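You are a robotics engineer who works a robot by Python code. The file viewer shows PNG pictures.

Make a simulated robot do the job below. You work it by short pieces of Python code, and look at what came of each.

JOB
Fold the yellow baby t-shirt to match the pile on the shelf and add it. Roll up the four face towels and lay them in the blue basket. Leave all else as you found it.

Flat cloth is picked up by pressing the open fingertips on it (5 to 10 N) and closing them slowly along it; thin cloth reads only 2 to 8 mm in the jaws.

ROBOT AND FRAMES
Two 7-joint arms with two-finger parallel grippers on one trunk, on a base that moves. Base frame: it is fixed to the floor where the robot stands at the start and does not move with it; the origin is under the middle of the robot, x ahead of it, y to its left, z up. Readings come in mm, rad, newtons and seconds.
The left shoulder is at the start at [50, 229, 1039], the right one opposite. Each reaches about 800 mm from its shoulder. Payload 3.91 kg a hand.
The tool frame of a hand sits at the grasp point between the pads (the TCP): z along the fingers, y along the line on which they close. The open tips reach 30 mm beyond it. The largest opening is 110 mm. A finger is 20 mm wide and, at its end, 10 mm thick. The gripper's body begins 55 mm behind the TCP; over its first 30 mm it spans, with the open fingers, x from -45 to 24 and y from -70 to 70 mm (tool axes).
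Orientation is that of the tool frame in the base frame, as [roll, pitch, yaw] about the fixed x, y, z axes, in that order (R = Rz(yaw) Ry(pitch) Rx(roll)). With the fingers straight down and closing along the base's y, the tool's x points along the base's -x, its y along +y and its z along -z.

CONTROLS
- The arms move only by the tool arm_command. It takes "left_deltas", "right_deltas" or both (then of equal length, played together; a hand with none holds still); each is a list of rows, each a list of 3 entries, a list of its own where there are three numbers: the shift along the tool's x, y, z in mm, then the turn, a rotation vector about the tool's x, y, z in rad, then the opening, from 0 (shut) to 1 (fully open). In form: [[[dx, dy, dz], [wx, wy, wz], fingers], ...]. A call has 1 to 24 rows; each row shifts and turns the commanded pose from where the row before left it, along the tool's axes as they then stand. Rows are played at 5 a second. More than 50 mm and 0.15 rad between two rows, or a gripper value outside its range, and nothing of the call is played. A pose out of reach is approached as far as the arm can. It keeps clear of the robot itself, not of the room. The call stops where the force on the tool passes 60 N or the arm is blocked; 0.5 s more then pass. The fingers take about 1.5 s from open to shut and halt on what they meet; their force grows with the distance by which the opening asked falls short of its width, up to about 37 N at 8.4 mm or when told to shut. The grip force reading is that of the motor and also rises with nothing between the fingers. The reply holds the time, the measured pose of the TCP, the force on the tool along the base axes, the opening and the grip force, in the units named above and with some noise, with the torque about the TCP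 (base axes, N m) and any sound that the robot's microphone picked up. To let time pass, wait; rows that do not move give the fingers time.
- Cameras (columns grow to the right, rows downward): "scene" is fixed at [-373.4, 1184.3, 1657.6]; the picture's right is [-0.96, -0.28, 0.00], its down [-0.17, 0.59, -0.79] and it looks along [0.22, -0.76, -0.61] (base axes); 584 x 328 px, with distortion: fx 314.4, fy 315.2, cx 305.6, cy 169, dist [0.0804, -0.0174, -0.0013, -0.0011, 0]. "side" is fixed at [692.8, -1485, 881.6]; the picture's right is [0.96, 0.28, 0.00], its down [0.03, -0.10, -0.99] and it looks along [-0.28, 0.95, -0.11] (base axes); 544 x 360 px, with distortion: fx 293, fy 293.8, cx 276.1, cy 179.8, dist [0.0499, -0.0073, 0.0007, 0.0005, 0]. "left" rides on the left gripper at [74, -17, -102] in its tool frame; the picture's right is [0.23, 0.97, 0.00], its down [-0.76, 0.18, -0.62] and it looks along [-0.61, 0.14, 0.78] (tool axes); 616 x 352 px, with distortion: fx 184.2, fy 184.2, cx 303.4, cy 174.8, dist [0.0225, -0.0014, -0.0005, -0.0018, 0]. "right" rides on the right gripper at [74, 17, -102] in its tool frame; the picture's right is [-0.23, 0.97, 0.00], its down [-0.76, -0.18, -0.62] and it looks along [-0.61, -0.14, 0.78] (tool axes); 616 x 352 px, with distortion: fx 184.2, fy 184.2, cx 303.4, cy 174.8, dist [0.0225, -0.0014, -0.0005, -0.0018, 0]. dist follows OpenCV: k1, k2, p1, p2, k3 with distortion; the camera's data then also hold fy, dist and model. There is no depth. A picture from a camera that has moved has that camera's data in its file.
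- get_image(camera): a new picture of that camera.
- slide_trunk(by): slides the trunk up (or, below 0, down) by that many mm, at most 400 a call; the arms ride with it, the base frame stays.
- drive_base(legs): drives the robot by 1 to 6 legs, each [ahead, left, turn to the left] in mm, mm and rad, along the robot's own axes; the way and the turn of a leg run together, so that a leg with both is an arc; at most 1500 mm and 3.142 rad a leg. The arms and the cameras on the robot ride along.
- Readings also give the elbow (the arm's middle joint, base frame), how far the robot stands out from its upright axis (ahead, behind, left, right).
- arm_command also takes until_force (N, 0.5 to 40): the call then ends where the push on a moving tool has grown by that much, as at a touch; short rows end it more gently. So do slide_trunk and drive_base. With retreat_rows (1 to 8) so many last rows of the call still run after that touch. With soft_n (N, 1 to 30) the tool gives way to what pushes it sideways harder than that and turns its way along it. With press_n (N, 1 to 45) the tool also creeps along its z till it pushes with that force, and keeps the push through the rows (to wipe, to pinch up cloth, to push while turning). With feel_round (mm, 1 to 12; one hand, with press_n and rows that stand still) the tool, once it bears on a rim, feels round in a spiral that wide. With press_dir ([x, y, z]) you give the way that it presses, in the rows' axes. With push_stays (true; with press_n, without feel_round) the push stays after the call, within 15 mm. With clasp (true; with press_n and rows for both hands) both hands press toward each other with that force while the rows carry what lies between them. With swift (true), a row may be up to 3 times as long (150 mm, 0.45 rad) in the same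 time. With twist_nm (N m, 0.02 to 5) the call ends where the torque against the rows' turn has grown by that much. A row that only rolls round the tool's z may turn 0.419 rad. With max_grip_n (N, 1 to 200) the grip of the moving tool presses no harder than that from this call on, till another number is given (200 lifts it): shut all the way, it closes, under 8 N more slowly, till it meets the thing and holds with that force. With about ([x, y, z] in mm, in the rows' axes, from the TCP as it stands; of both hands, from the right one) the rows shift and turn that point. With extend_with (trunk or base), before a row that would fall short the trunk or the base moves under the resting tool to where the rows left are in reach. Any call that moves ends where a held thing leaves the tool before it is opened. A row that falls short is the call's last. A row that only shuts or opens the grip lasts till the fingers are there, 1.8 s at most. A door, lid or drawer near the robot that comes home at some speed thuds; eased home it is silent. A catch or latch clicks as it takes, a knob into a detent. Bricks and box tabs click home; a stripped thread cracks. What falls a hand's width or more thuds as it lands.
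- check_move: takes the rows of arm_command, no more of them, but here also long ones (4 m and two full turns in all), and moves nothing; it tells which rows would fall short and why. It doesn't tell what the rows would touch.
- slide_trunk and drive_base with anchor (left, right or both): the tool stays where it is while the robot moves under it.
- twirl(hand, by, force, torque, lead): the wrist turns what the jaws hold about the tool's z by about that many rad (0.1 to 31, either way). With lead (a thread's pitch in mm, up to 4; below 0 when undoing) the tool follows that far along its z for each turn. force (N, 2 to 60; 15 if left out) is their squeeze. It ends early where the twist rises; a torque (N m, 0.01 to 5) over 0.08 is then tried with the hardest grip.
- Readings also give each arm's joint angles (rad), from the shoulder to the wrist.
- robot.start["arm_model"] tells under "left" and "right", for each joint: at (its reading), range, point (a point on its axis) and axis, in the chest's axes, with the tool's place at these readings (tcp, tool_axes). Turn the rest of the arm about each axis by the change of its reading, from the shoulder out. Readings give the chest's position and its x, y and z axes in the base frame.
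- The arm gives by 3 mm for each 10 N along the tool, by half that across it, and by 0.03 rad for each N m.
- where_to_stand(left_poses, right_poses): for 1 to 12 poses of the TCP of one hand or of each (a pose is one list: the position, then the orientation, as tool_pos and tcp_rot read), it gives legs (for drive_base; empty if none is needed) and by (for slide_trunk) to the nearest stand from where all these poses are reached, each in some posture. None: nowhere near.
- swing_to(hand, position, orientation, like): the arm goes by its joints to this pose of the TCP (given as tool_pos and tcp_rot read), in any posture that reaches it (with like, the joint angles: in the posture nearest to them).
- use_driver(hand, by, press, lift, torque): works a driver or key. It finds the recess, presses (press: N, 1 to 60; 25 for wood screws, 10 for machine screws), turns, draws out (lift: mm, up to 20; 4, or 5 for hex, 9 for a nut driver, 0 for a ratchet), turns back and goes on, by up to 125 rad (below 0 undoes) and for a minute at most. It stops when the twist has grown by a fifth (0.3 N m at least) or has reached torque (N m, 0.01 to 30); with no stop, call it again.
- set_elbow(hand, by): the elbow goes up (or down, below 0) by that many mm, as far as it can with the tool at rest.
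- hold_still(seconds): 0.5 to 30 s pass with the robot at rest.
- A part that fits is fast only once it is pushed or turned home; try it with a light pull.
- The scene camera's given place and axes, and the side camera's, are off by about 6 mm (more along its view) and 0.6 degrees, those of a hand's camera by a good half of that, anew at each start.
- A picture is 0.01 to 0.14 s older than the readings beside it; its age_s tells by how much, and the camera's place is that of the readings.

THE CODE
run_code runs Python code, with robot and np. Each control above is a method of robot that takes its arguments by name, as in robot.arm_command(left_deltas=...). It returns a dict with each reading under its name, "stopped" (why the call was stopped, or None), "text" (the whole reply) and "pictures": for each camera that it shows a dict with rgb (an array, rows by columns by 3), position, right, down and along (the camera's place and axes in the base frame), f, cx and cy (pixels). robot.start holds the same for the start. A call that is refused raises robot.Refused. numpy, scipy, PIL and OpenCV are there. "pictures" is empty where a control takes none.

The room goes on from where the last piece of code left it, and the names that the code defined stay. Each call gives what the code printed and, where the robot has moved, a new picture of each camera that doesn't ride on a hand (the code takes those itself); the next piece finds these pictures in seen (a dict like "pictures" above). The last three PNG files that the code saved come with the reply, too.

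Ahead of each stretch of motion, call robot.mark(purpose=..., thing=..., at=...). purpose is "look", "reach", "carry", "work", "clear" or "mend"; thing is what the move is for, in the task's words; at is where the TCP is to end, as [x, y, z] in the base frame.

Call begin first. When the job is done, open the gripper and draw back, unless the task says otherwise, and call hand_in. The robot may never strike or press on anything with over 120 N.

Request:
begin()

```text
The code runs in /workdir/runs/start0.
t: 0.0
left_tool_pos: [458.6, 204.8, 915.1]
left_tcp_rot: [-3.14, 0.007, 3.136]
left_contact_force: [0.0, 0.0, 0.0]
left_ft_torque: [0.0, 0.0, 0.0]
left_opening: 110.0
left_grip_force: 0.1
left_joint angles: [1.688, 0.817, -1.513, 1.789, 1.676, -1.688, 0.976]
left_elbow: [275.1, 441.1, 1065.9]
right_tool_pos: [383.3, -161.0, 983.7]
right_tcp_rot: [3.136, 0.009, -3.138]
right_contact_force: [0.0, 0.0, 0.0]
right_ft_torque: [0.0, 0.0, 0.0]
right_opening: 110.0
right_grip_force: 0.1
right_joint angles: [1.937, 0.791, -1.548, 1.997, -1.222, 1.71, -1.909]
right_elbow: [267.0, -434.9, 1122.0]
trunk travel left (down, up): [-259.0, 244.0]
robot x, y, heading: [1.3, -2.2, 0.0]
stands out: [510.0, 300.0, 500.0, 490.0]
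chest position: [0.2, 0.1, 1038.8]
chest axes: [[1.0, 0.0, 0.0], [0.0, 1.0, 0.0], [0.0, 0.0, 1.0]]
at 0 s; pictures: scene, side
```

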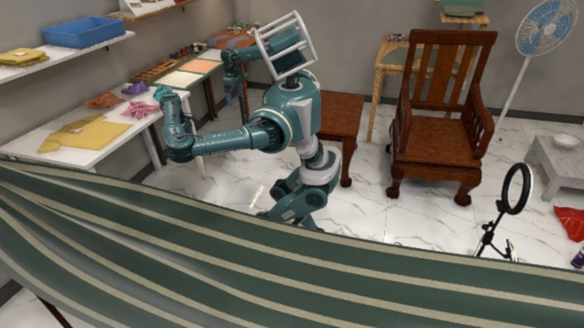

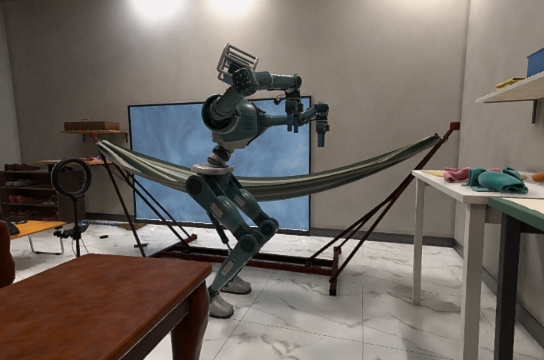

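```python
from PIL import Image
import cv2, json
print(robot.start.keys())
for k,v in robot.start.items():
    if k not in ('pictures','text'): print(k, v)
P=robot.start['pictures']
for k,p in P.items():
    print(k,{a:b for a,b in p.items() if a!='rgb'})
def save(img,name,s=1,crop=None):
    im=Image.fromarray(np.asarray(img).astype(np.uint8))
    if crop: im=im.crop(crop)
    if s!=1: im=im.resize((int(im.width*s),int(im.height*s)),Image.LANCZOS)
    im.save(name)
save(P['scene']['rgb'],'a.png',5,(0,0,280,200))
l=robot.get_image(camera='left'); r=robot.get_image(camera='right')
print(l.keys())
save(l['pictures']['left']['rgb'],'l.png',2);save(r['pictures']['right']['rgb'],'r.png',2)
```

```text
dict_keys(['stopped', 'text', 't', 'left_tool_pos', 'left_tcp_rot', 'left_contact_force', 'left_ft_torque', 'left_opening', 'left_grip_force', 'left_joint angles', 'left_elbow', 'right_tool_pos', 'right_tcp_rot', 'right_contact_force', 'right_ft_torque', 'right_opening', 'right_grip_force', 'right_joint angles', 'right_elbow', 'trunk travel left (down, up)', 'robot x, y, heading', 'stands out', 'chest position', 'chest axes', 'pictures', 'arm_model'])
stopped None
t 0.0
left_tool_pos [458.6, 204.8, 915.1]
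left_tcp_rot [-3.14, 0.007, 3.136]
left_contact_force [0.0, 0.0, 0.0]
left_ft_torque [0.0, 0.0, 0.0]
left_opening 110.0
left_grip_force 0.1
left_joint angles [1.688, 0.817, -1.513, 1.789, 1.676, -1.688, 0.976]
left_elbow [275.1, 441.1, 1065.9]
right_tool_pos [383.3, -161.0, 983.7]
right_tcp_rot [3.136, 0.009, -3.138]
right_contact_force [0.0, 0.0, 0.0]
right_ft_torque [0.0, 0.0, 0.0]
right_opening 110.0
right_grip_force 0.1
right_joint angles [1.937, 0.791, -1.548, 1.997, -1.222, 1.71, -1.909]
right_elbow [267.0, -434.9, 1122.0]
trunk travel left (down, up) [-259.0, 244.0]
robot x, y, heading [1.3, -2.2, 0.0]
stands out [510.0, 300.0, 500.0, 490.0]
chest position [0.2, 0.1, 1038.8]
chest axes [[1.0, 0.0, 0.0], [0.0, 1.0, 0.0], [0.0, 0.0, 1.0]]
arm_model {'left': {'at': [1.68721, 0.81612, -1.5125, 1.78844, 1.67517, -1.68791, 0.97581], 'range': [[-1.15192, 2.96706], [-0.40143, 2.56563], [-2.56563, 2.56563], [0.03491, 2.51327], [-2.86234, 2.86234], [-2.00713, 2.00713], [-3.00197, 3.00197]], 'point': [[50.0, 164.6, 0.0], [50.0, 229.0, 0.0], [113.3, 296.8, 7.4], [275.2, 441.2, 27.5], [344.6, 373.2, 41.4], [457.2, 204.9, 66.2], [457.5, 204.9, 11.2]], 'axis': [[0.0, -1.0, 0.0], [-0.1161, 0.0, 0.9932], [-0.6804, -0.7285, -0.0796], [0.1581, -0.0399, -0.9866], [-0.5519, 0.825, -0.1218], [-0.8308, -0.5565, -0.0051], [-0.007, 0.0013, 1.0]], 'slides': [False, False, False, False, False, False, False], 'tcp': [458.5, 204.7, -123.8], 'tool_axes': [[-1.0, 0.0048, -0.007], [0.0048, 1.0, -0.0013], [0.007, -0.0013, -1.0]]}, 'right': {'at': [1.93749, 0.78994, -1.54776, 1.99613, -1.22208, 1.71112, -1.90956], 'range': [[-1.15192, 2.96706], [-0.40143, 2.56563], [-2.56563, 2.56563], [0.03491, 2.51327], [-2.86234, 2.86234], [-2.00713, 2.00713], [-3.00197, 3.00197]], 'point': [[50.0, -164.6, 0.0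], [50.0, -229.0, 0.0], [111.1, -295.1, 23.5], [266.8, -435.1, 83.7], [315.4, -352.6, 104.8], [381.7, -162.1, 134.9], [382.2, -161.8, 79.9]], 'axis': [[0.0, -1.0, 0.0], [0.3585, 0.0, -0.9335], [0.6571, -0.7104, 0.2523], [-0.3737, -0.0163, 0.9274], [0.3253, 0.9341, 0.1475], [-0.9441, 0.3297, -0.0061], [0.0083, 0.0053, -1.0]], 'slides': [False, False, False, False, False, False, False], 'tcp': [383.3, -161.1, -55.1], 'tool_axes': [[-1.0, -0.0028, -0.0084], [-0.0028, 1.0, 0.0052], [0.0083, 0.0053, -1.0]]}}
scene {'position': array([-373.4, 1184.3, 1657.6]), 'right': array([-0.9591, -0.283 ,  0.    ]), 'down': array([-0.1739,  0.5896, -0.7887]), 'along': array([ 0.2232, -0.7565, -0.6147]), 'f': 314.4, 'cx': 305.6, 'cy': 169.0, 'fy': 315.2, 'dist': array([ 0.0804, -0.0174, -0.0013, -0.0011,  0.    ]), 'model': 'radial', 'age_s': 0.107}
right {'position': array([ 309.2, -145.3, 1085.5]), 'right': array([0.2248, 0.9744, 0.0062]), 'down': array([ 0.7566, -0.1786,  0.629 ]), 'along': array([ 0.614 , -0.1367, -0.7774]), 'f': 184.2, 'cx': 303.4, 'cy': 174.8, 'fy': 184.2, 'dist': array([ 0.0225, -0.0014, -0.0005, -0.0018,  0.    ]), 'model': 'radial', 'age_s': 0.116}
left {'position': array([ 383.4,  188. , 1015.5]), 'right': array([-0.2222,  0.975 , -0.0036]), 'down': array([0.7581, 0.175 , 0.6283]), 'along': array([ 0.6133,  0.1368, -0.778 ]), 'f': 184.2, 'cx': 303.4, 'cy': 174.8, 'fy': 184.2, 'dist': array([ 0.0225, -0.0014, -0.0005, -0.0018,  0.    ]), 'model': 'radial', 'age_s': 0.101}
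side {'position': array([  692.8, -1485. ,   881.6]), 'right': array([0.9596, 0.2813, 0.    ]), 'down': array([ 0.0303, -0.1034, -0.9942]), 'along': array([-0.2796,  0.954 , -0.1077]), 'f': 293.0, 'cx': 276.1, 'cy': 179.8, 'fy': 293.8, 'dist': array([ 0.0499, -0.0073,  0.0007,  0.0005,  0.    ]), 'model': 'radial', 'age_s': 0.121}
dict_keys(['stopped', 'text', 'taken', 'pictures'])
at 0 s; pictures: a.png, l.png, r.png
```

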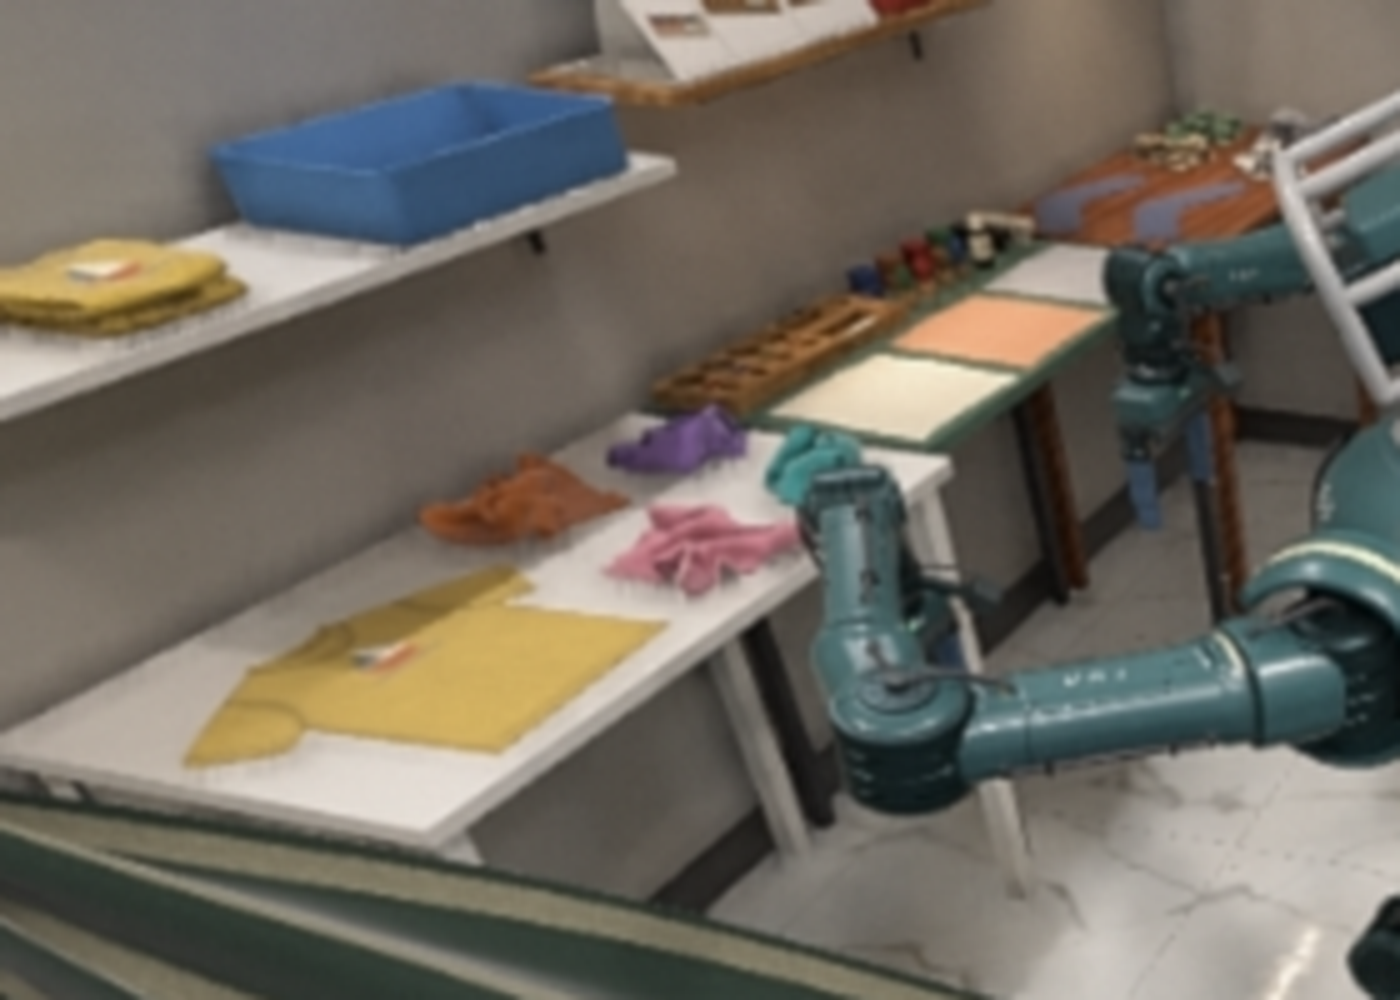

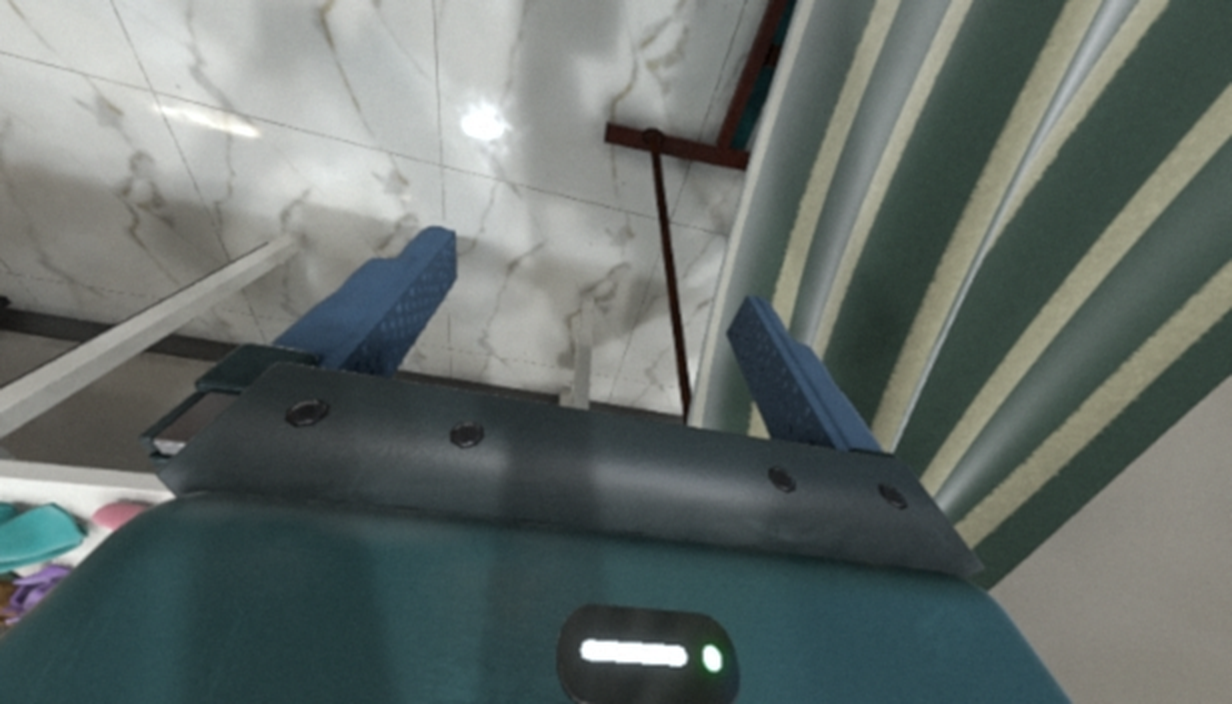

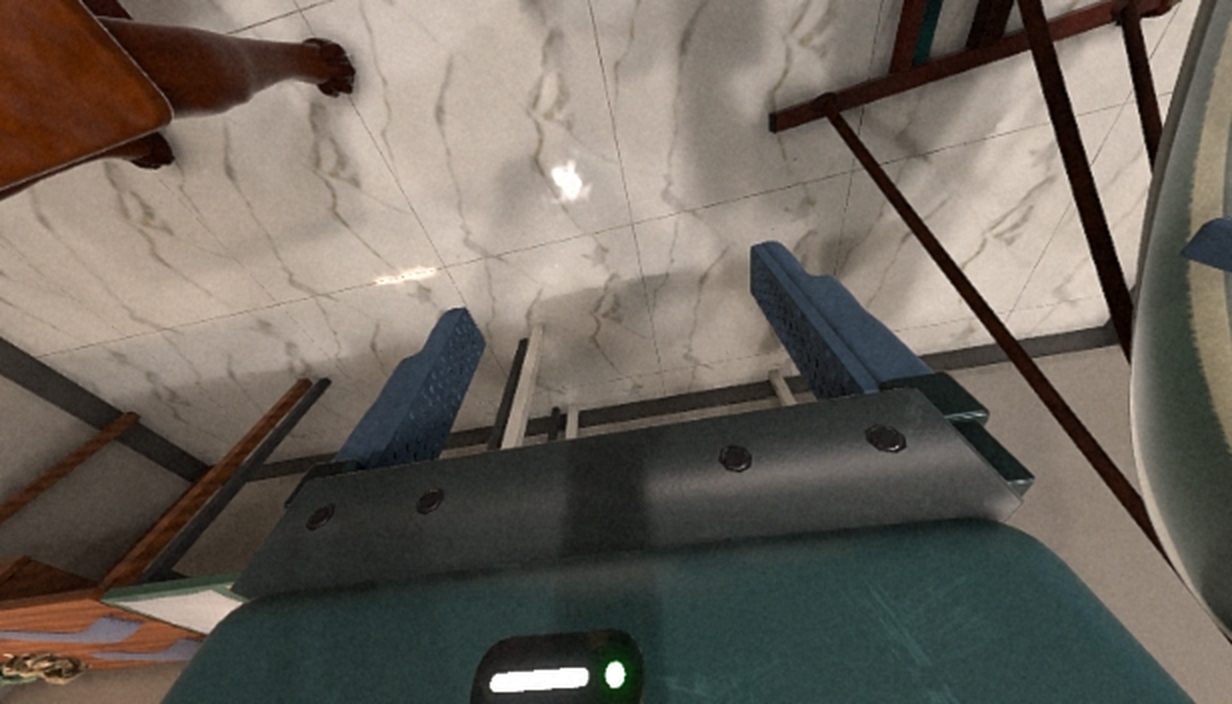

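```python
def K_of(p): return np.array([[p['f'],0,p['cx']],[0,p.get('fy',p['f']),p['cy']],[0,0,1.]])
def ray(p,uv):
    n=cv2.undistortPoints(np.array([[uv]],float),K_of(p),np.array(p['dist'],float))[0,0]
    d=np.array(p['right'])*n[0]+np.array(p['down'])*n[1]+np.array(p['along'])
    return np.array(p['position'],float),d/np.linalg.norm(d)
def onz(p,uv,z):
    o,d=ray(p,uv); return o+d*(z-o[2])/d[2]
def proj(p,X):
    X=np.atleast_2d(np.array(X,float))-p['position']
    R=np.array([p['right'],p['down'],p['along']])
    c=X@R.T
    uv,_=cv2.projectPoints(c,np.zeros(3),np.zeros(3),K_of(p),np.array(p['dist'],float))
    return uv[:,0,:]
def tri(*obs):
    A=np.zeros((3,3));b=np.zeros(3);rs=[]
    for p,uv in obs:
        o,d=ray(p,uv);M=np.eye(3)-np.outer(d,d);A+=M;b+=M@o;rs.append((o,M))
    X=np.linalg.solve(A,b)
    return X,[round(float(np.linalg.norm(M@(X-o))),1) for o,M in rs]
from PIL import ImageDraw
def zoom(p,name,crop,s,grid=10):
    im=Image.fromarray(p['rgb']).crop(crop)
    im=im.resize((int(im.width*s),int(im.height*s)),Image.BICUBIC)
    d=ImageDraw.Draw(im)
    if grid:
        for u in range((crop[0]//grid+1)*grid,crop[2],grid):
            x=(u-crop[0]+.5)*s; d.line([(x,0),(x,8)],fill=(255,0,0)); d.text((x+2,8),str(u),fill=(255,0,0))
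        for v in range((crop[1]//grid+1)*grid,crop[3],grid):
            y=(v-crop[1]+.5)*s; d.line([(0,y),(8,y)],fill=(255,0,0)); d.text((10,y-5),str(v),fill=(255,0,0))
    im.save(name)
def avg_img(cam,n=6):
    ps=[robot.get_image(camera=cam)['pictures'][cam] for i in range(n)]
    p=dict(ps[-1]); p['rgb']=np.mean([q['rgb'].astype(float) for q in ps],0).round().astype(np.uint8); return p
S0=avg_img('scene',8);D0=avg_img('side',8)
zoom(D0,'a.png',(384,50,544,250),6)
zoom(S0,'b.png',(0,0,150,100),9)
zoom(S0,'c.png',(0,70,210,190),7)
```

```text
at 0 s; pictures: a.png, b.png, c.png
```

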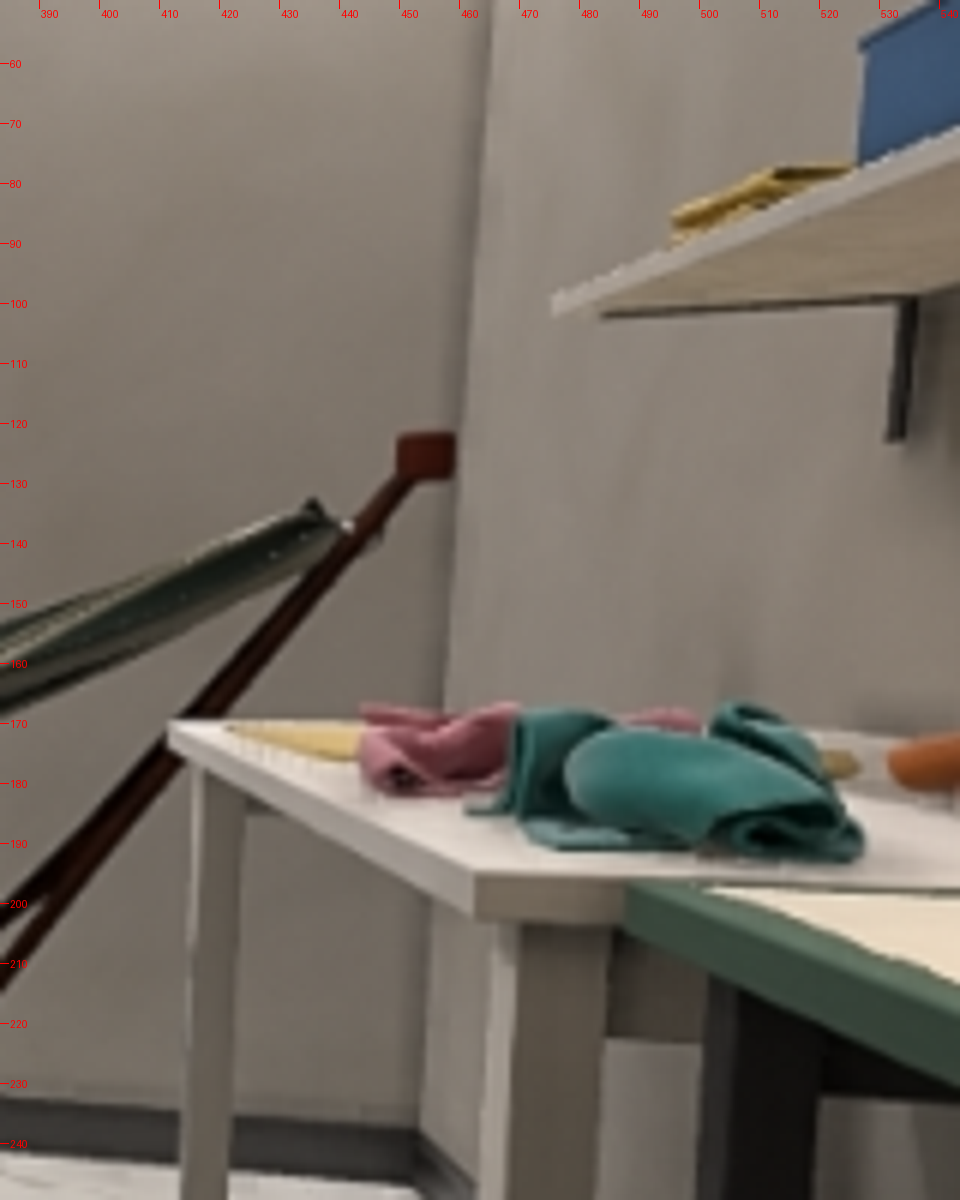

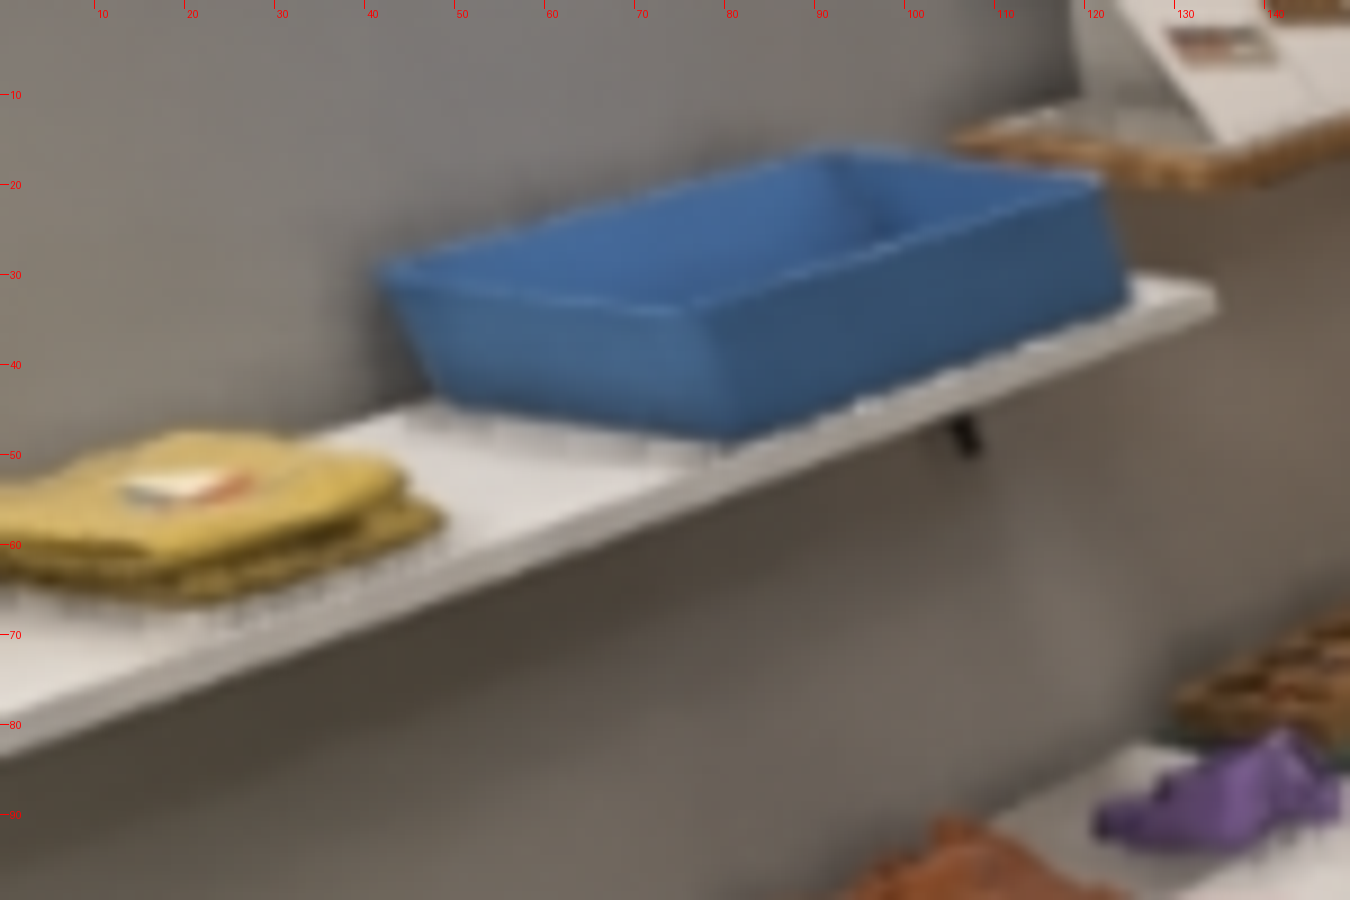

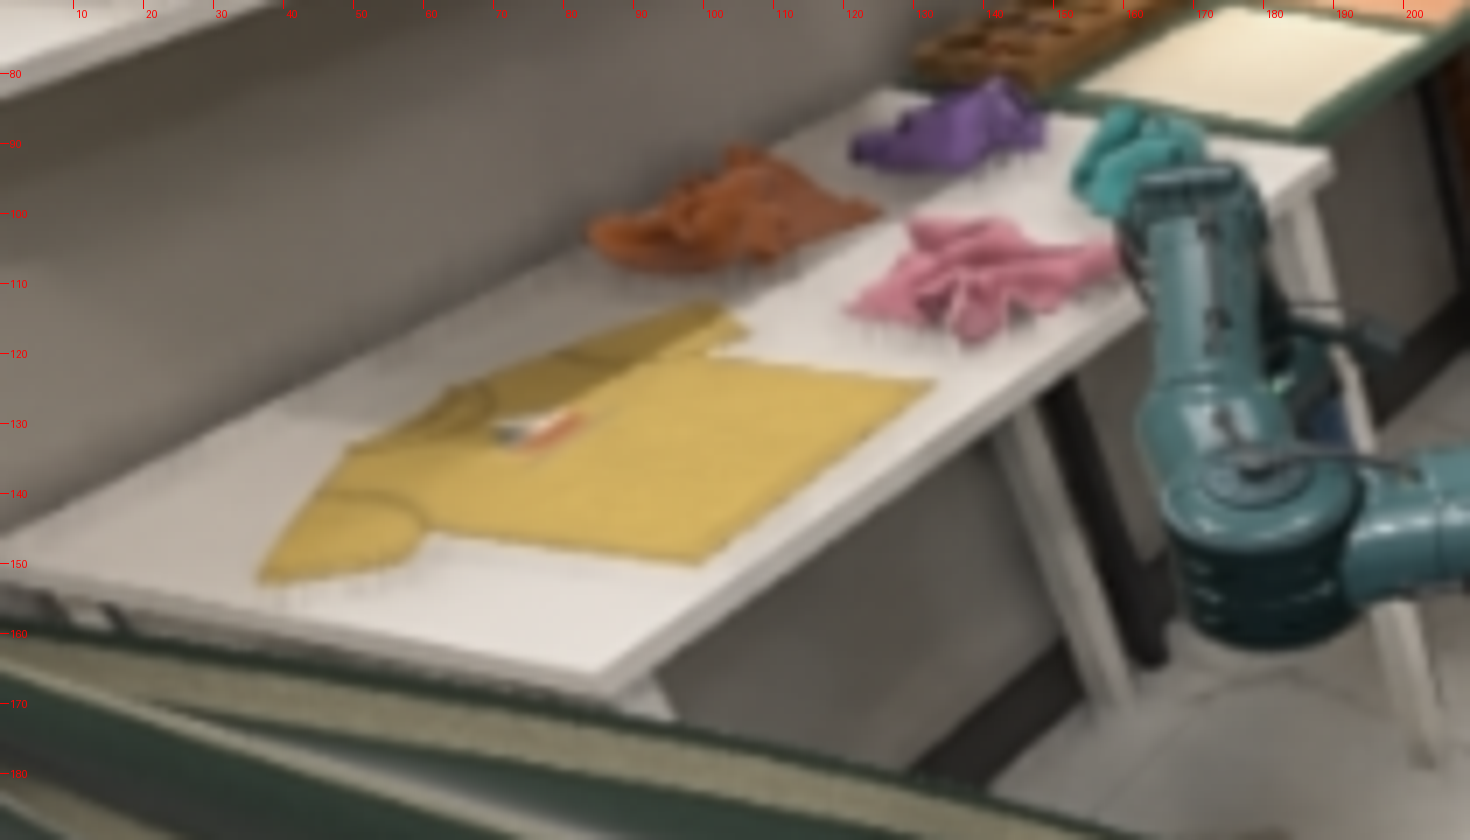

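```python
np.set_printoptions(precision=1,suppress=True)
print('FL',tri((S0,(84.5,165.5)),(D0,(411.3,169.5))))
print('FR',tri((S0,(189.3,90.8)),(D0,(462.5,194.7))))
zt=750
for n,uv in dict(FL=(84.5,165.5),FR=(189.3,90.8),BR=(125.5,82.3),B=(0,146.5),hemL=(99.5,150.3),hemR=(133,124),slL=(36.3,152.5),slL2=(57,150),pitL=(60.5,145),neckL=(49.5,133),neckR=(64,124.5),slR=(101.5,112.5),slR2=(106.5,117),pitR=(100.5,120.3)).items():
    print(n,onz(S0,uv,zt))
# shelf
for z in (1100,1150,1200,1250):
    print(z,onz(S0,(134,31.5),z),onz(S0,(0,78.5),z),onz(D0,(475.5,99),z),onz(D0,(543,70.5),z))
```

```text
FL (array([950.2, 325.9, 752.2]), [9.1, 9.1])
FR (array([ 959.4, -542.3,  746.6]), [4.1, 4.1])
FL [937.4 331.1 750. ]
FR [ 947.2 -529.2  750. ]
BR [1427.7 -513.1  750. ]
B [1426.7  319.3  750. ]
hemL [968.4 212.  750. ]
hemR [994.  -49.9 750. ]
slL [1226.1  310.8  750. ]
slL2 [1156.1  267.1  750. ]
pitL [1177.8  227.9  750. ]
neckL [1323.1  155.   750. ]
neckR [1329.2   64.2  750. ]
slR [1250.5 -107.7  750. ]
slR2 [1184.9  -72.2  750. ]
pitR [1187.   -31.2  750. ]
1100 [1207.1 -502.6 1100. ] [1217.2  274.3 1100. ] [1171.2  113.6 1100. ] [1175.8 -398.7 1100. ]
1150 [1065.4 -351.4 1150. ] [1074.6  355.9 1150. ] [1280.8  479.6 1150. ] [1286.4 -150.  1150. ]
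1200 [ 923.7 -200.1 1200. ] [ 932.   437.5 1200. ] [1390.3  845.6 1200. ] [1397.    98.7 1200. ]
1250 [ 782.   -48.8 1250. ] [ 789.3  519.1 1250. ] [1499.8 1211.6 1250. ] [1507.5  347.4 1250. ]
at 0 s; pictures: none, as the robot has not moved
```

```python
def topview(p,z,xr,yr,s=1.5,name=None,grid=50,ret=False):
    # image: up = +x, left = +y
    xs=np.arange(xr[1],xr[0],-1/s); ys=np.arange(yr[1],yr[0],-1/s)
    Y,X=np.meshgrid(ys,xs)
    pts=np.stack([X.ravel(),Y.ravel(),np.full(X.size,z)],1)-p['position']
    c=pts@np.array([p['right'],p['down'],p['along']]).T
    zz=np.where(c[:,2]>1,c[:,2],np.nan)
    a=c[:,0]/zz;b=c[:,1]/zz;r2=a*a+b*b
    k1,k2,p1,p2,k3=p['dist']
    f=1+k1*r2+k2*r2*r2
    u=p['f']*(a*f+2*p1*a*b+p2*(r2+2*a*a))+p['cx']; v=p['fy']*(b*f+p1*(r2+2*b*b)+2*p2*a*b)+p['cy']
    bad=~np.isfinite(u)|(r2>6); u[bad]=-100;v[bad]=-100
    im=cv2.remap(p['rgb'],u.reshape(X.shape).astype(np.float32),v.reshape(X.shape).astype(np.float32),cv2.INTER_CUBIC)
    if ret: return im
    I=Image.fromarray(im);d=ImageDraw.Draw(I,'RGBA')
    if grid:
        for x in range(int(np.ceil(xr[0]/grid))*grid,int(xr[1]),grid):
            r=(xr[1]-x)*s; d.line([(0,r),(I.width,r)],fill=(0,0,255,60)); d.text((2,r-11),str(x),fill=(255,0,0))
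        for y in range(int(np.ceil(yr[0]/grid))*grid,int(yr[1]),grid):
            cc=(yr[1]-y)*s; d.line([(cc,0),(cc,I.height)],fill=(0,0,255,60)); d.text((cc+2,2),str(y),fill=(255,0,0))
    if name: I.save(name)
    return I
topview(S0,750,(880,1480),(-600,400),1.4,'a.png')
topview(S0,1135,(1080,1480),(-600,400),1.4,'b.png')
for uv in [(80.5,48.5),(125,33),(48.5,44)]: print(onz(S0,uv,1108))
for z in (1170,1180,1190,1200):
  print(z,[onz(S0,uv,z) for uv in [(76,34),(122,19),(92,16),(41.5,29.3)]],onz(D0,(527,56),z))
```

```text
[1214.1 -124.8 1108. ]
[1209.3 -433.8 1108. ]
[1409.6 -125.1 1108. ]
1170 [array([1228.3, -147.5, 1170. ]), array([1239.2, -478.9, 1170. ]), array([1435.2, -468.7, 1170. ]), array([1439.2, -149.6, 1170. ])] [1178.6 -291.4 1170. ]
1180 [array([1195.5, -120.2, 1180. ]), array([1206.1, -444.8, 1180. ]), array([1398.1, -434.8, 1180. ]), array([1402.1, -122.3, 1180. ])] [1195.5 -250.  1180. ]
1190 [array([1162.6,  -92.9, 1190. ]), array([1173.1, -410.7, 1190. ]), array([1361. , -400.9, 1190. ]), array([1364.9,  -94.9, 1190. ])] [1212.3 -208.6 1190. ]
1200 [array([1129.8,  -65.6, 1200. ]), array([1140. , -376.6, 1200. ]), array([1323.9, -367. , 1200. ]), array([1327.7,  -67.5, 1200. ])] [1229.2 -167.2 1200. ]
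at 0 s; pictures: a.png, b.png
```

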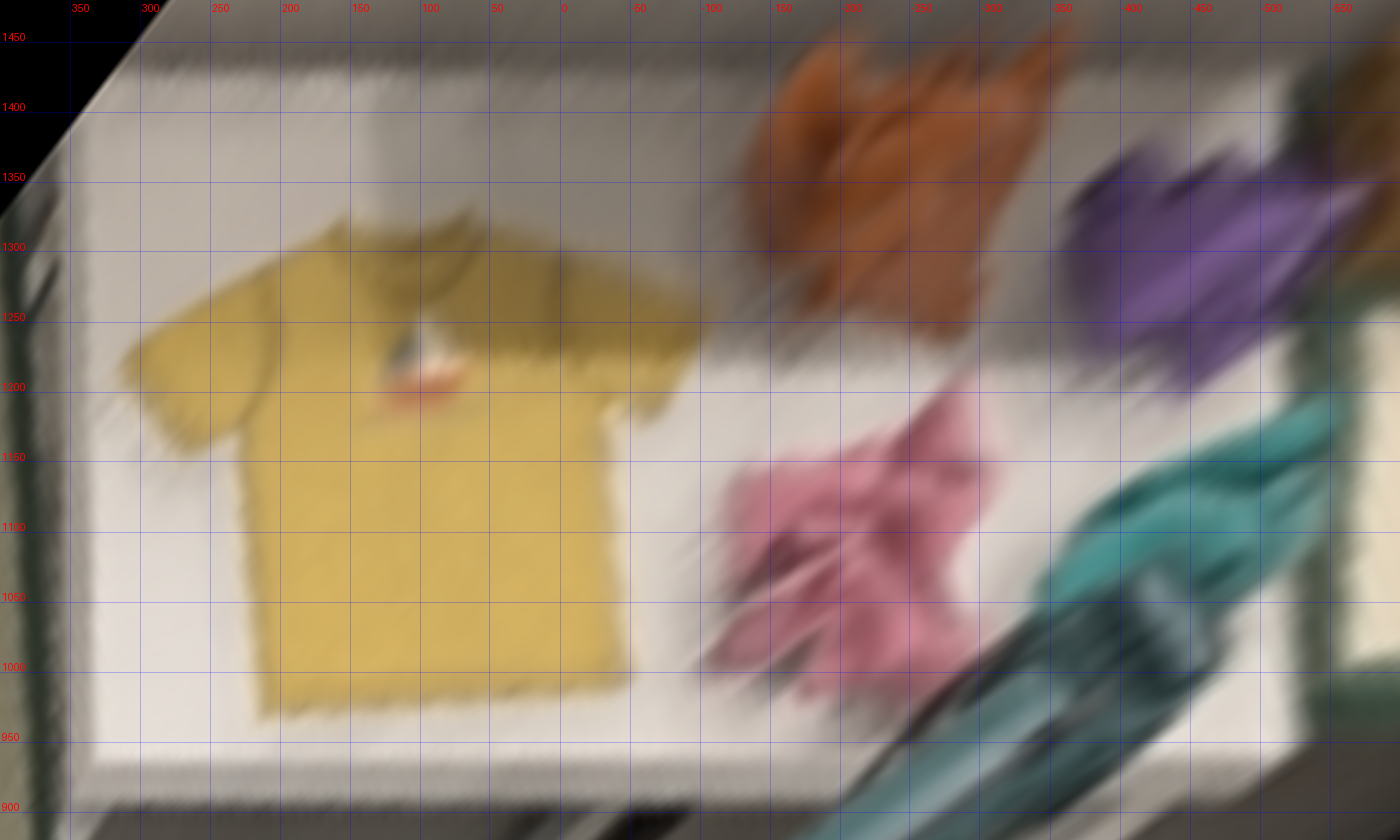

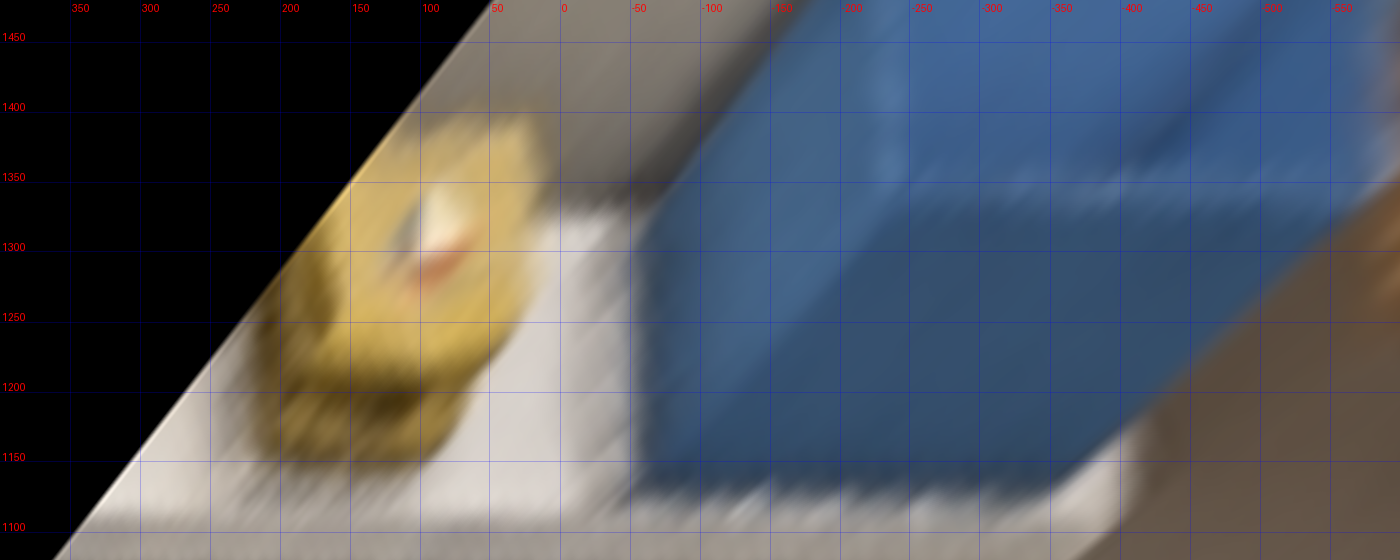

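```python
import time
L0=avg_img('left',2);R0=avg_img('right',2)
zoom(D0,'a.png',(80,20,480,340),3,20)
zoom(S0,'b.png',(0,0,584,328),2.4,20)
print('hammock end knot', [onz(D0,(436,133),z) for z in (950,1000)])
def ony(p,uv,y):
    o,d=ray(p,uv); return o+d*(y-o[1])/d[1]
def onx(p,uv,x):
    o,d=ray(p,uv); return o+d*(x-o[0])/d[0]
for y in (400,450,500,550,600,650):
    print(y,'scene',[ony(S0,uv,y) for uv in [(0,159),(100,172),(200,200),(300,230)]])
    print('   left',[ony(L0,uv,y) for uv in [(400,0),(372,100),(346,210)]])
```

```text
hammock end knot [array([1019. ,   96.4,  950. ]), array([1257.4, 1252.3, 1000. ])]
400 scene [array([1319.6,  400. ,  754. ]), array([765.3, 400. , 803.3]), array([307.4, 400. , 760.8]), array([-119.3,  400. ,  714.2])]
   left [array([292.5, 400. , 409.2]), array([494.9, 400. , 503.5]), array([762.1, 400. , 662.5])]
450 scene [array([1211.7,  450. ,  811.6]), array([692.7, 450. , 857.7]), array([264., 450., 818.]), array([-135.5,  450. ,  774.3])]
   left [array([271.1, 450. , 266.2]), array([521.2, 450. , 382.8]), array([851.4, 450. , 579.2])]
500 scene [array([1103.7,  500. ,  869.2]), array([620.1, 500. , 912.2]), array([220.6, 500. , 875.2]), array([-151.7,  500. ,  834.5])]
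   left [array([249.7, 500. , 123.2]), array([547.4, 500. , 262.1]), array([940.7, 500. , 495.9])]
550 scene [array([995.8, 550. , 926.8]), array([547.5, 550. , 966.7]), array([177.2, 550. , 932.4]), array([-167.9,  550. ,  894.6])]
   left [array([228.3, 550. , -19.8]), array([573.7, 550. , 141.3]), array([1030. ,  550. ,  412.7])]
600 scene [array([887.9, 600. , 984.4]), array([ 474.9,  600. , 1021.1]), array([133.8, 600. , 989.5]), array([-184.1,  600. ,  954.8])]
   left [array([ 206.8,  600. , -162.8]), array([600. , 600. ,  20.6]), array([1119.3,  600. ,  329.4])]
650 scene [array([ 779.9,  650. , 1042. ]), array([ 402.3,  650. , 1075.6]), array([  90.4,  650. , 1046.7]), array([-200.3,  650. , 1014.9])]
   left [array([ 185.4,  650. , -305.8]), array([ 626.3,  650. , -100.2]), array([1208.6,  650. ,  246.1])]
at 0 s; pictures: a.png, b.png
```

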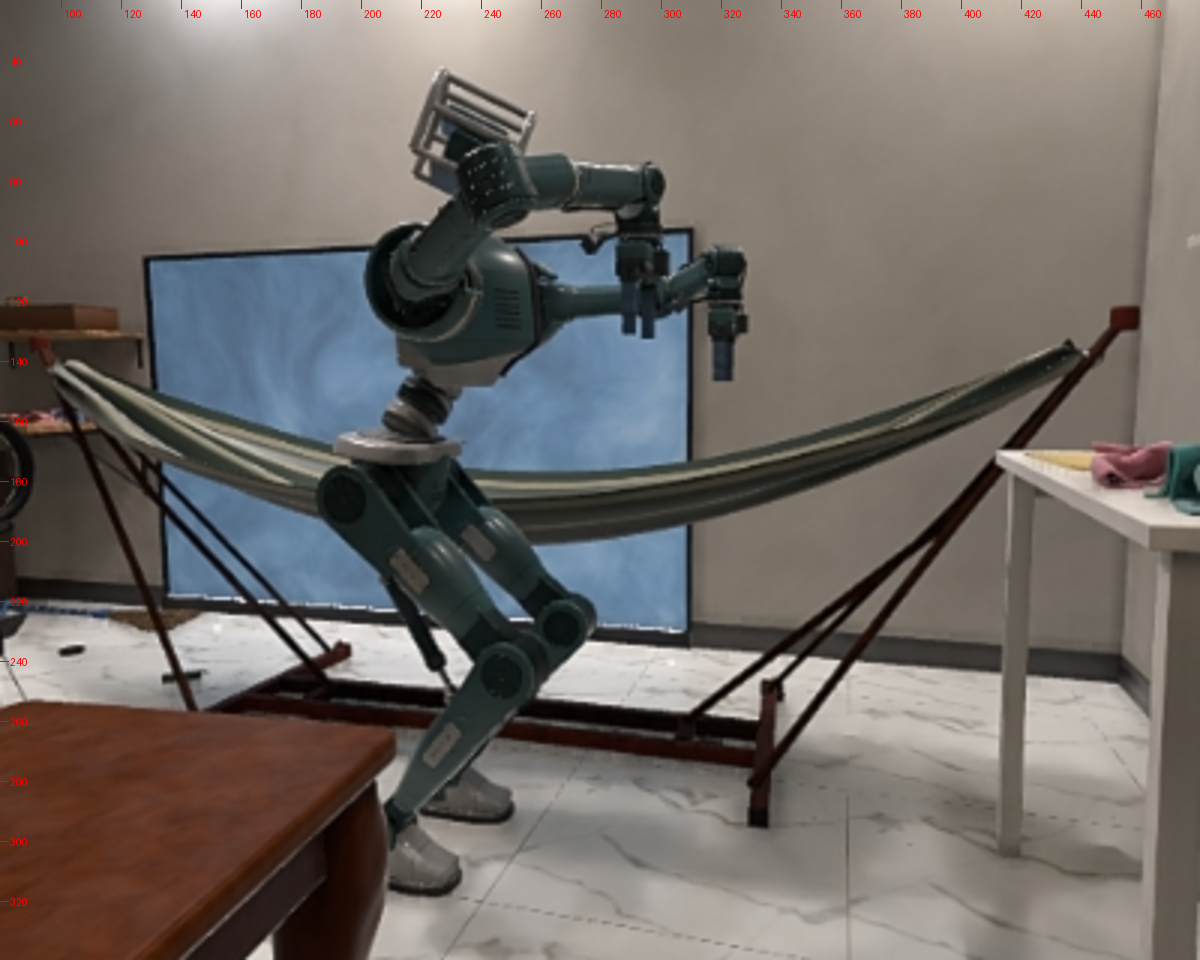

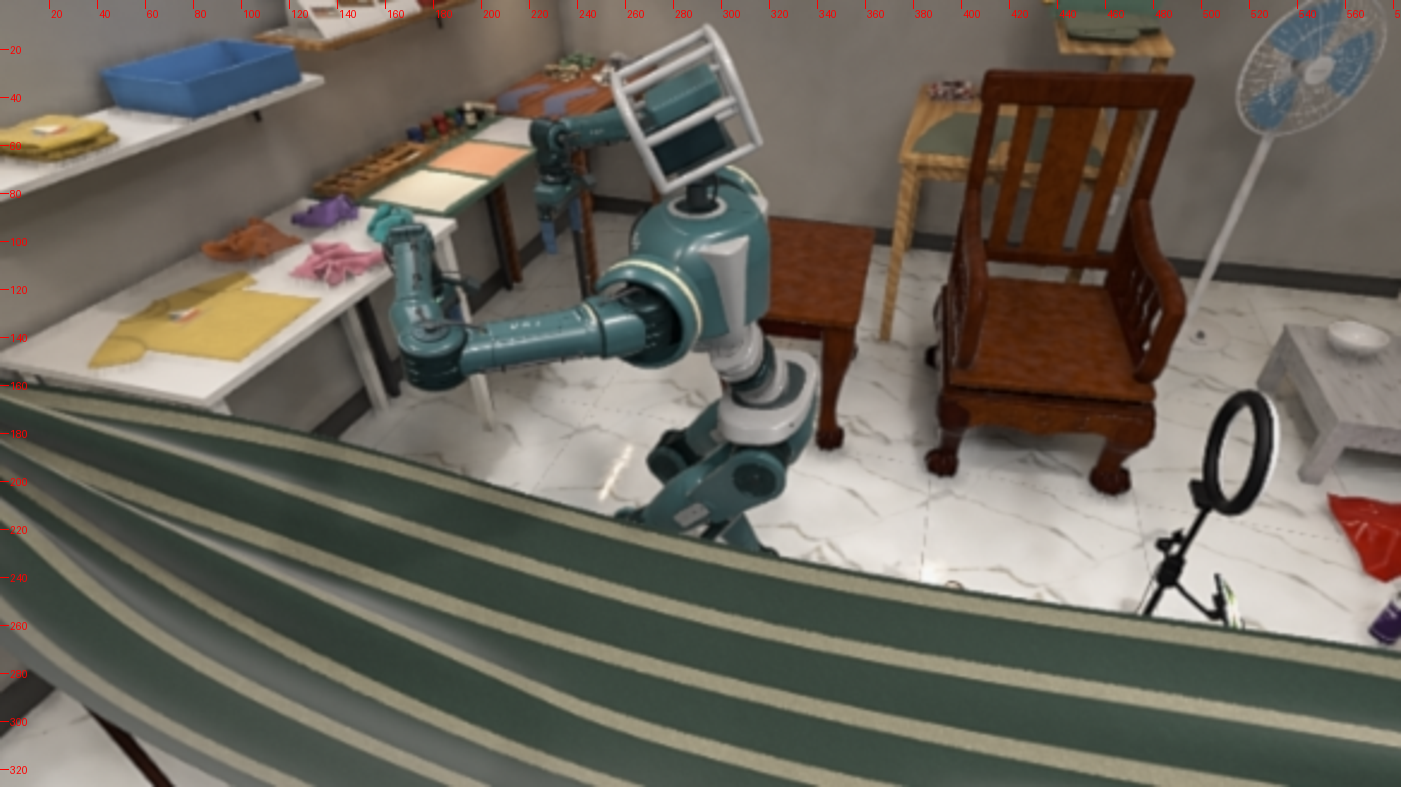

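```python
print('stand foot', onz(L0,(303,66),40), onz(R0,(385,61),40), onz(D0,(332,291),30))
print('brace', onz(L0,(327,69),50), onz(R0,(413,52),50))
# robot feet
print('feet',onz(D0,(251,291),0),onz(D0,(233,315),0),onz(D0,(209,316),0))
# hammock edge curves: scene & left
se=[(0,159),(50,164),(100,172),(150,184),(200,200),(250,215),(300,230),(400,246)]
se_d=np.array([np.interp(np.linspace(0,400,401),*zip(*se))]).ravel()
for uv in [(400,0),(385,48),(372,100),(358,155),(346,210)]:
    best=min(((tri((L0,uv),(S0,(u,se_d[u]))),u) for u in range(0,401)),key=lambda t:t[0][1][0])
    print(uv,best)
for uv in [(601,2),(580,80),(567,170),(568,230),(590,290)]:
    best=min(((tri((R0,uv),(S0,(u,se_d[u]))),u) for u in range(0,401)),key=lambda t:t[0][1][0])
    print(uv,best)
print('table legs',onz(D0,(416,305),0),onz(S0,(204,179),0))
from scipy.spatial.transform import Rotation as Rot
def Rm(rpy): return Rot.from_euler('xyz',rpy).as_matrix()
def rpy(R): return Rot.from_matrix(R).as_euler('xyz')
AM=robot.start['arm_model']
def fk(h,q,full=False):
    m=AM[h];R=np.eye(3);t=np.zeros(3);pts=[]
    for i in range(7):
        p=np.array(m['point'][i]);a=np.array(m['axis'][i]);a=a/np.linalg.norm(a)
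        pts.append(R@p+t)
        Ri=Rot.from_rotvec(a*(q[i]-m['at'][i])).as_matrix()
        t=R@(p-Ri@p)+t;R=R@Ri
    T=R@np.array(m['tcp'])+t; A=R@np.array(m['tool_axes']).T
    return (T,A,pts) if full else (T,A)
print(fk('left',AM['left']['at']),Rm(robot.start['left_tcp_rot']))
m=AM['left'];print([np.linalg.norm(np.array(m['point'][i+1])-m['point'][i]).round(1) for i in range(6)])
```

```text
stand foot [527.8 215.9  40. ] [535.4 215.8  40. ] [538.7 231.6  30. ]
brace [513.3 325.3  50. ] [526.9 337.3  50. ]
feet [ 51.6 148.4   0. ] [  54.3 -121.3    0. ] [ -63.9 -163.8    0. ]
(400, 0) ((array([329.1, 313.6, 655.6]), [0.4, 0.4]), 211)
(385, 48) ((array([384. , 317. , 666.7]), [0.3, 0.3]), 199)
(372, 100) ((array([455.2, 324.4, 686.3]), [0.1, 0.1]), 183)
(358, 155) ((array([551.1, 334. , 712.5]), [0.7, 0.7]), 161)
(346, 210) ((array([674.7, 351.2, 743.4]), [0.3, 0.3]), 132)
(601, 2) ((array([397.7, 323.6, 676.9]), [0.2, 0.2]), 195)
(580, 80) ((array([508.4, 333.9, 706. ]), [0.2, 0.2]), 170)
(567, 170) ((array([688. , 363.9, 758.4]), [0.0, 0.0]), 126)
(568, 230) ((array([853.4, 408.9, 807.4]), [0.0, 0.0]), 80)
(590, 290) ((array([1059.8,  503.1,  877.2]), [0.1, 0.1]), 7)
table legs [1000.1  272.4    0. ] [ 986.8 -493.1    0. ]
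(array([ 458.5,  204.7, -123.8]), array([[-1.,  0.,  0.],
       [ 0.,  1., -0.],
       [-0., -0., -1.]])) [[-1.  0.  0.]
 [ 0.  1. -0.]
 [-0. -0. -1.]]
[np.float64(64.4), np.float64(93.1), np.float64(217.9), np.float64(98.2), np.float64(204.0), np.float64(55.0)]
at 0 s; pictures: none, as the robot has not moved
```

```python
ST=dict(robot.start)
def upd(r):
    for k,v in r.items():
        if k!='pictures': ST[k]=v
    return r
def pose(h): return np.array(ST[h+'_tool_pos'],float),Rm(ST[h+'_tcp_rot'])
R0d=np.diag([-1.,1,-1])
def Rz(a): return Rot.from_euler('z',a,degrees=True).as_matrix()
def Ry(a): return Rot.from_euler('y',a,degrees=True).as_matrix()
def Rx(a): return Rot.from_euler('x',a,degrees=True).as_matrix()
def ori(tilt=0,yaw=0,side=0):
    # tilt: fingers lean to +x (before yaw); side: fingers lean to +y
    return Rz(yaw)@Rx(side)@Ry(-tilt)@R0d
GR={'left':1.0,'right':1.0}
def slerp(A,B,t): return A@Rot.from_rotvec(t*Rot.from_matrix(A.T@B).as_rotvec()).as_matrix()
def ang(A,B): return np.linalg.norm(Rot.from_matrix(A.T@B).as_rotvec())
def plan(left=None,right=None,step=40,rstep=0.13,start=None):
    # left/right: lists of (pos,R,grip) way points of equal length
    W={h:w for h,w in (('left',left),('right',right)) if w is not None}
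    cur={h:(start[h] if start else (*pose(h),GR[h])) for h in W}
    n=len(next(iter(W.values())));out={h:[cur[h]] for h in W}
    for i in range(n):
        tg={}
        for h in W:
            w=list(W[h][i])+[None]*3
            tg[h]=(np.array(w[0],float) if w[0] is not None else cur[h][0],w[1] if w[1] is not None else cur[h][1],w[2] if w[2] is not None else cur[h][2])
        st=step[i] if isinstance(step,(list,tuple)) else step
        k=max(1,*[int(np.ceil(max(np.linalg.norm(tg[h][0]-cur[h][0])/st,ang(cur[h][1],tg[h][1])/rstep)-1e-6)) for h in W])
        for h in W:
            for j in range(1,k+1):
                t=j/k;out[h].append((cur[h][0]*(1-t)+tg[h][0]*t,slerp(cur[h][1],tg[h][1],t),cur[h][2]*(1-t)+tg[h][2]*t))
        cur=tg
    return out
def rows(seq):
    return [[(a[1].T@(b[0]-a[0])).tolist(),Rot.from_matrix(a[1].T@b[1]).as_rotvec().tolist(),float(np.clip(b[2],0,1))] for a,b in zip(seq[:-1],seq[1:])]
def show(r=None):
    for h in ('left','right'):
        print(h[0],np.array(ST[h+'_tool_pos']),'z',np.round(pose(h)[1][:,2],2).tolist(),'F',ST[h+'_contact_force'],'open',ST[h+'_opening'],'gf',ST[h+'_grip_force'],'elb',ST[h+'_elbow'],'q',np.round(ST[h+'_joint angles'],2).tolist())
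    print('t',ST['t'],'stopped',ST['stopped'],'base',ST['robot x, y, heading'],'chest',ST['chest position'])
def chk(left=None,right=None,**k):
    o=plan(left,right,step=1000,rstep=1.0,**k)
    r=robot.check_move(**{h+'_deltas':rows(s) for h,s in o.items()});print(r['text'])
def go(left=None,right=None,step=40,rstep=0.13,quiet=False,**kw):
    o=plan(left,right,step,rstep);R={h:rows(s) for h,s in o.items()};n=len(next(iter(R.values())))
    nc=int(np.ceil(n/24));sz=int(np.ceil(n/nc))
    for i in range(0,n,sz):
        r=upd(robot.arm_command(**{h+'_deltas':x[i:i+sz] for h,x in R.items()},**kw))
        for h in R: GR[h]=R[h][i:i+sz][-1][2]
        if r['stopped']: print('STOP',r['stopped']);break
    if not quiet:
        for h in o:
            e=pose(h)[0]-o[h][-1][0];print(h,'rows',n,'err',e,'ang',round(ang(pose(h)[1],o[h][-1][1]),3))
        show()
    return r
print(ori(20)[:,2],ori(0,0,20)[:,2])
chk(left=[((560,150,1205),ori(20),1)])
print(robot.where_to_stand(left_poses=[[1190,130,1285,*rpy(ori(20))],[980,200,780,*rpy(ori(0))],[1310,200,780,*rpy(ori(40))]],right_poses=[[990,-40,780,*rpy(ori(0))],[1310,-40,780,*rpy(ori(40))]])['text'])
```

```text
[ 0.3  0.  -0.9] [ 0.   0.3 -0.9]
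every row is in reach
legs: [[750.0, -75.0, 0.0]]
by: 100.0
at 0 s; pictures: scene, side
```

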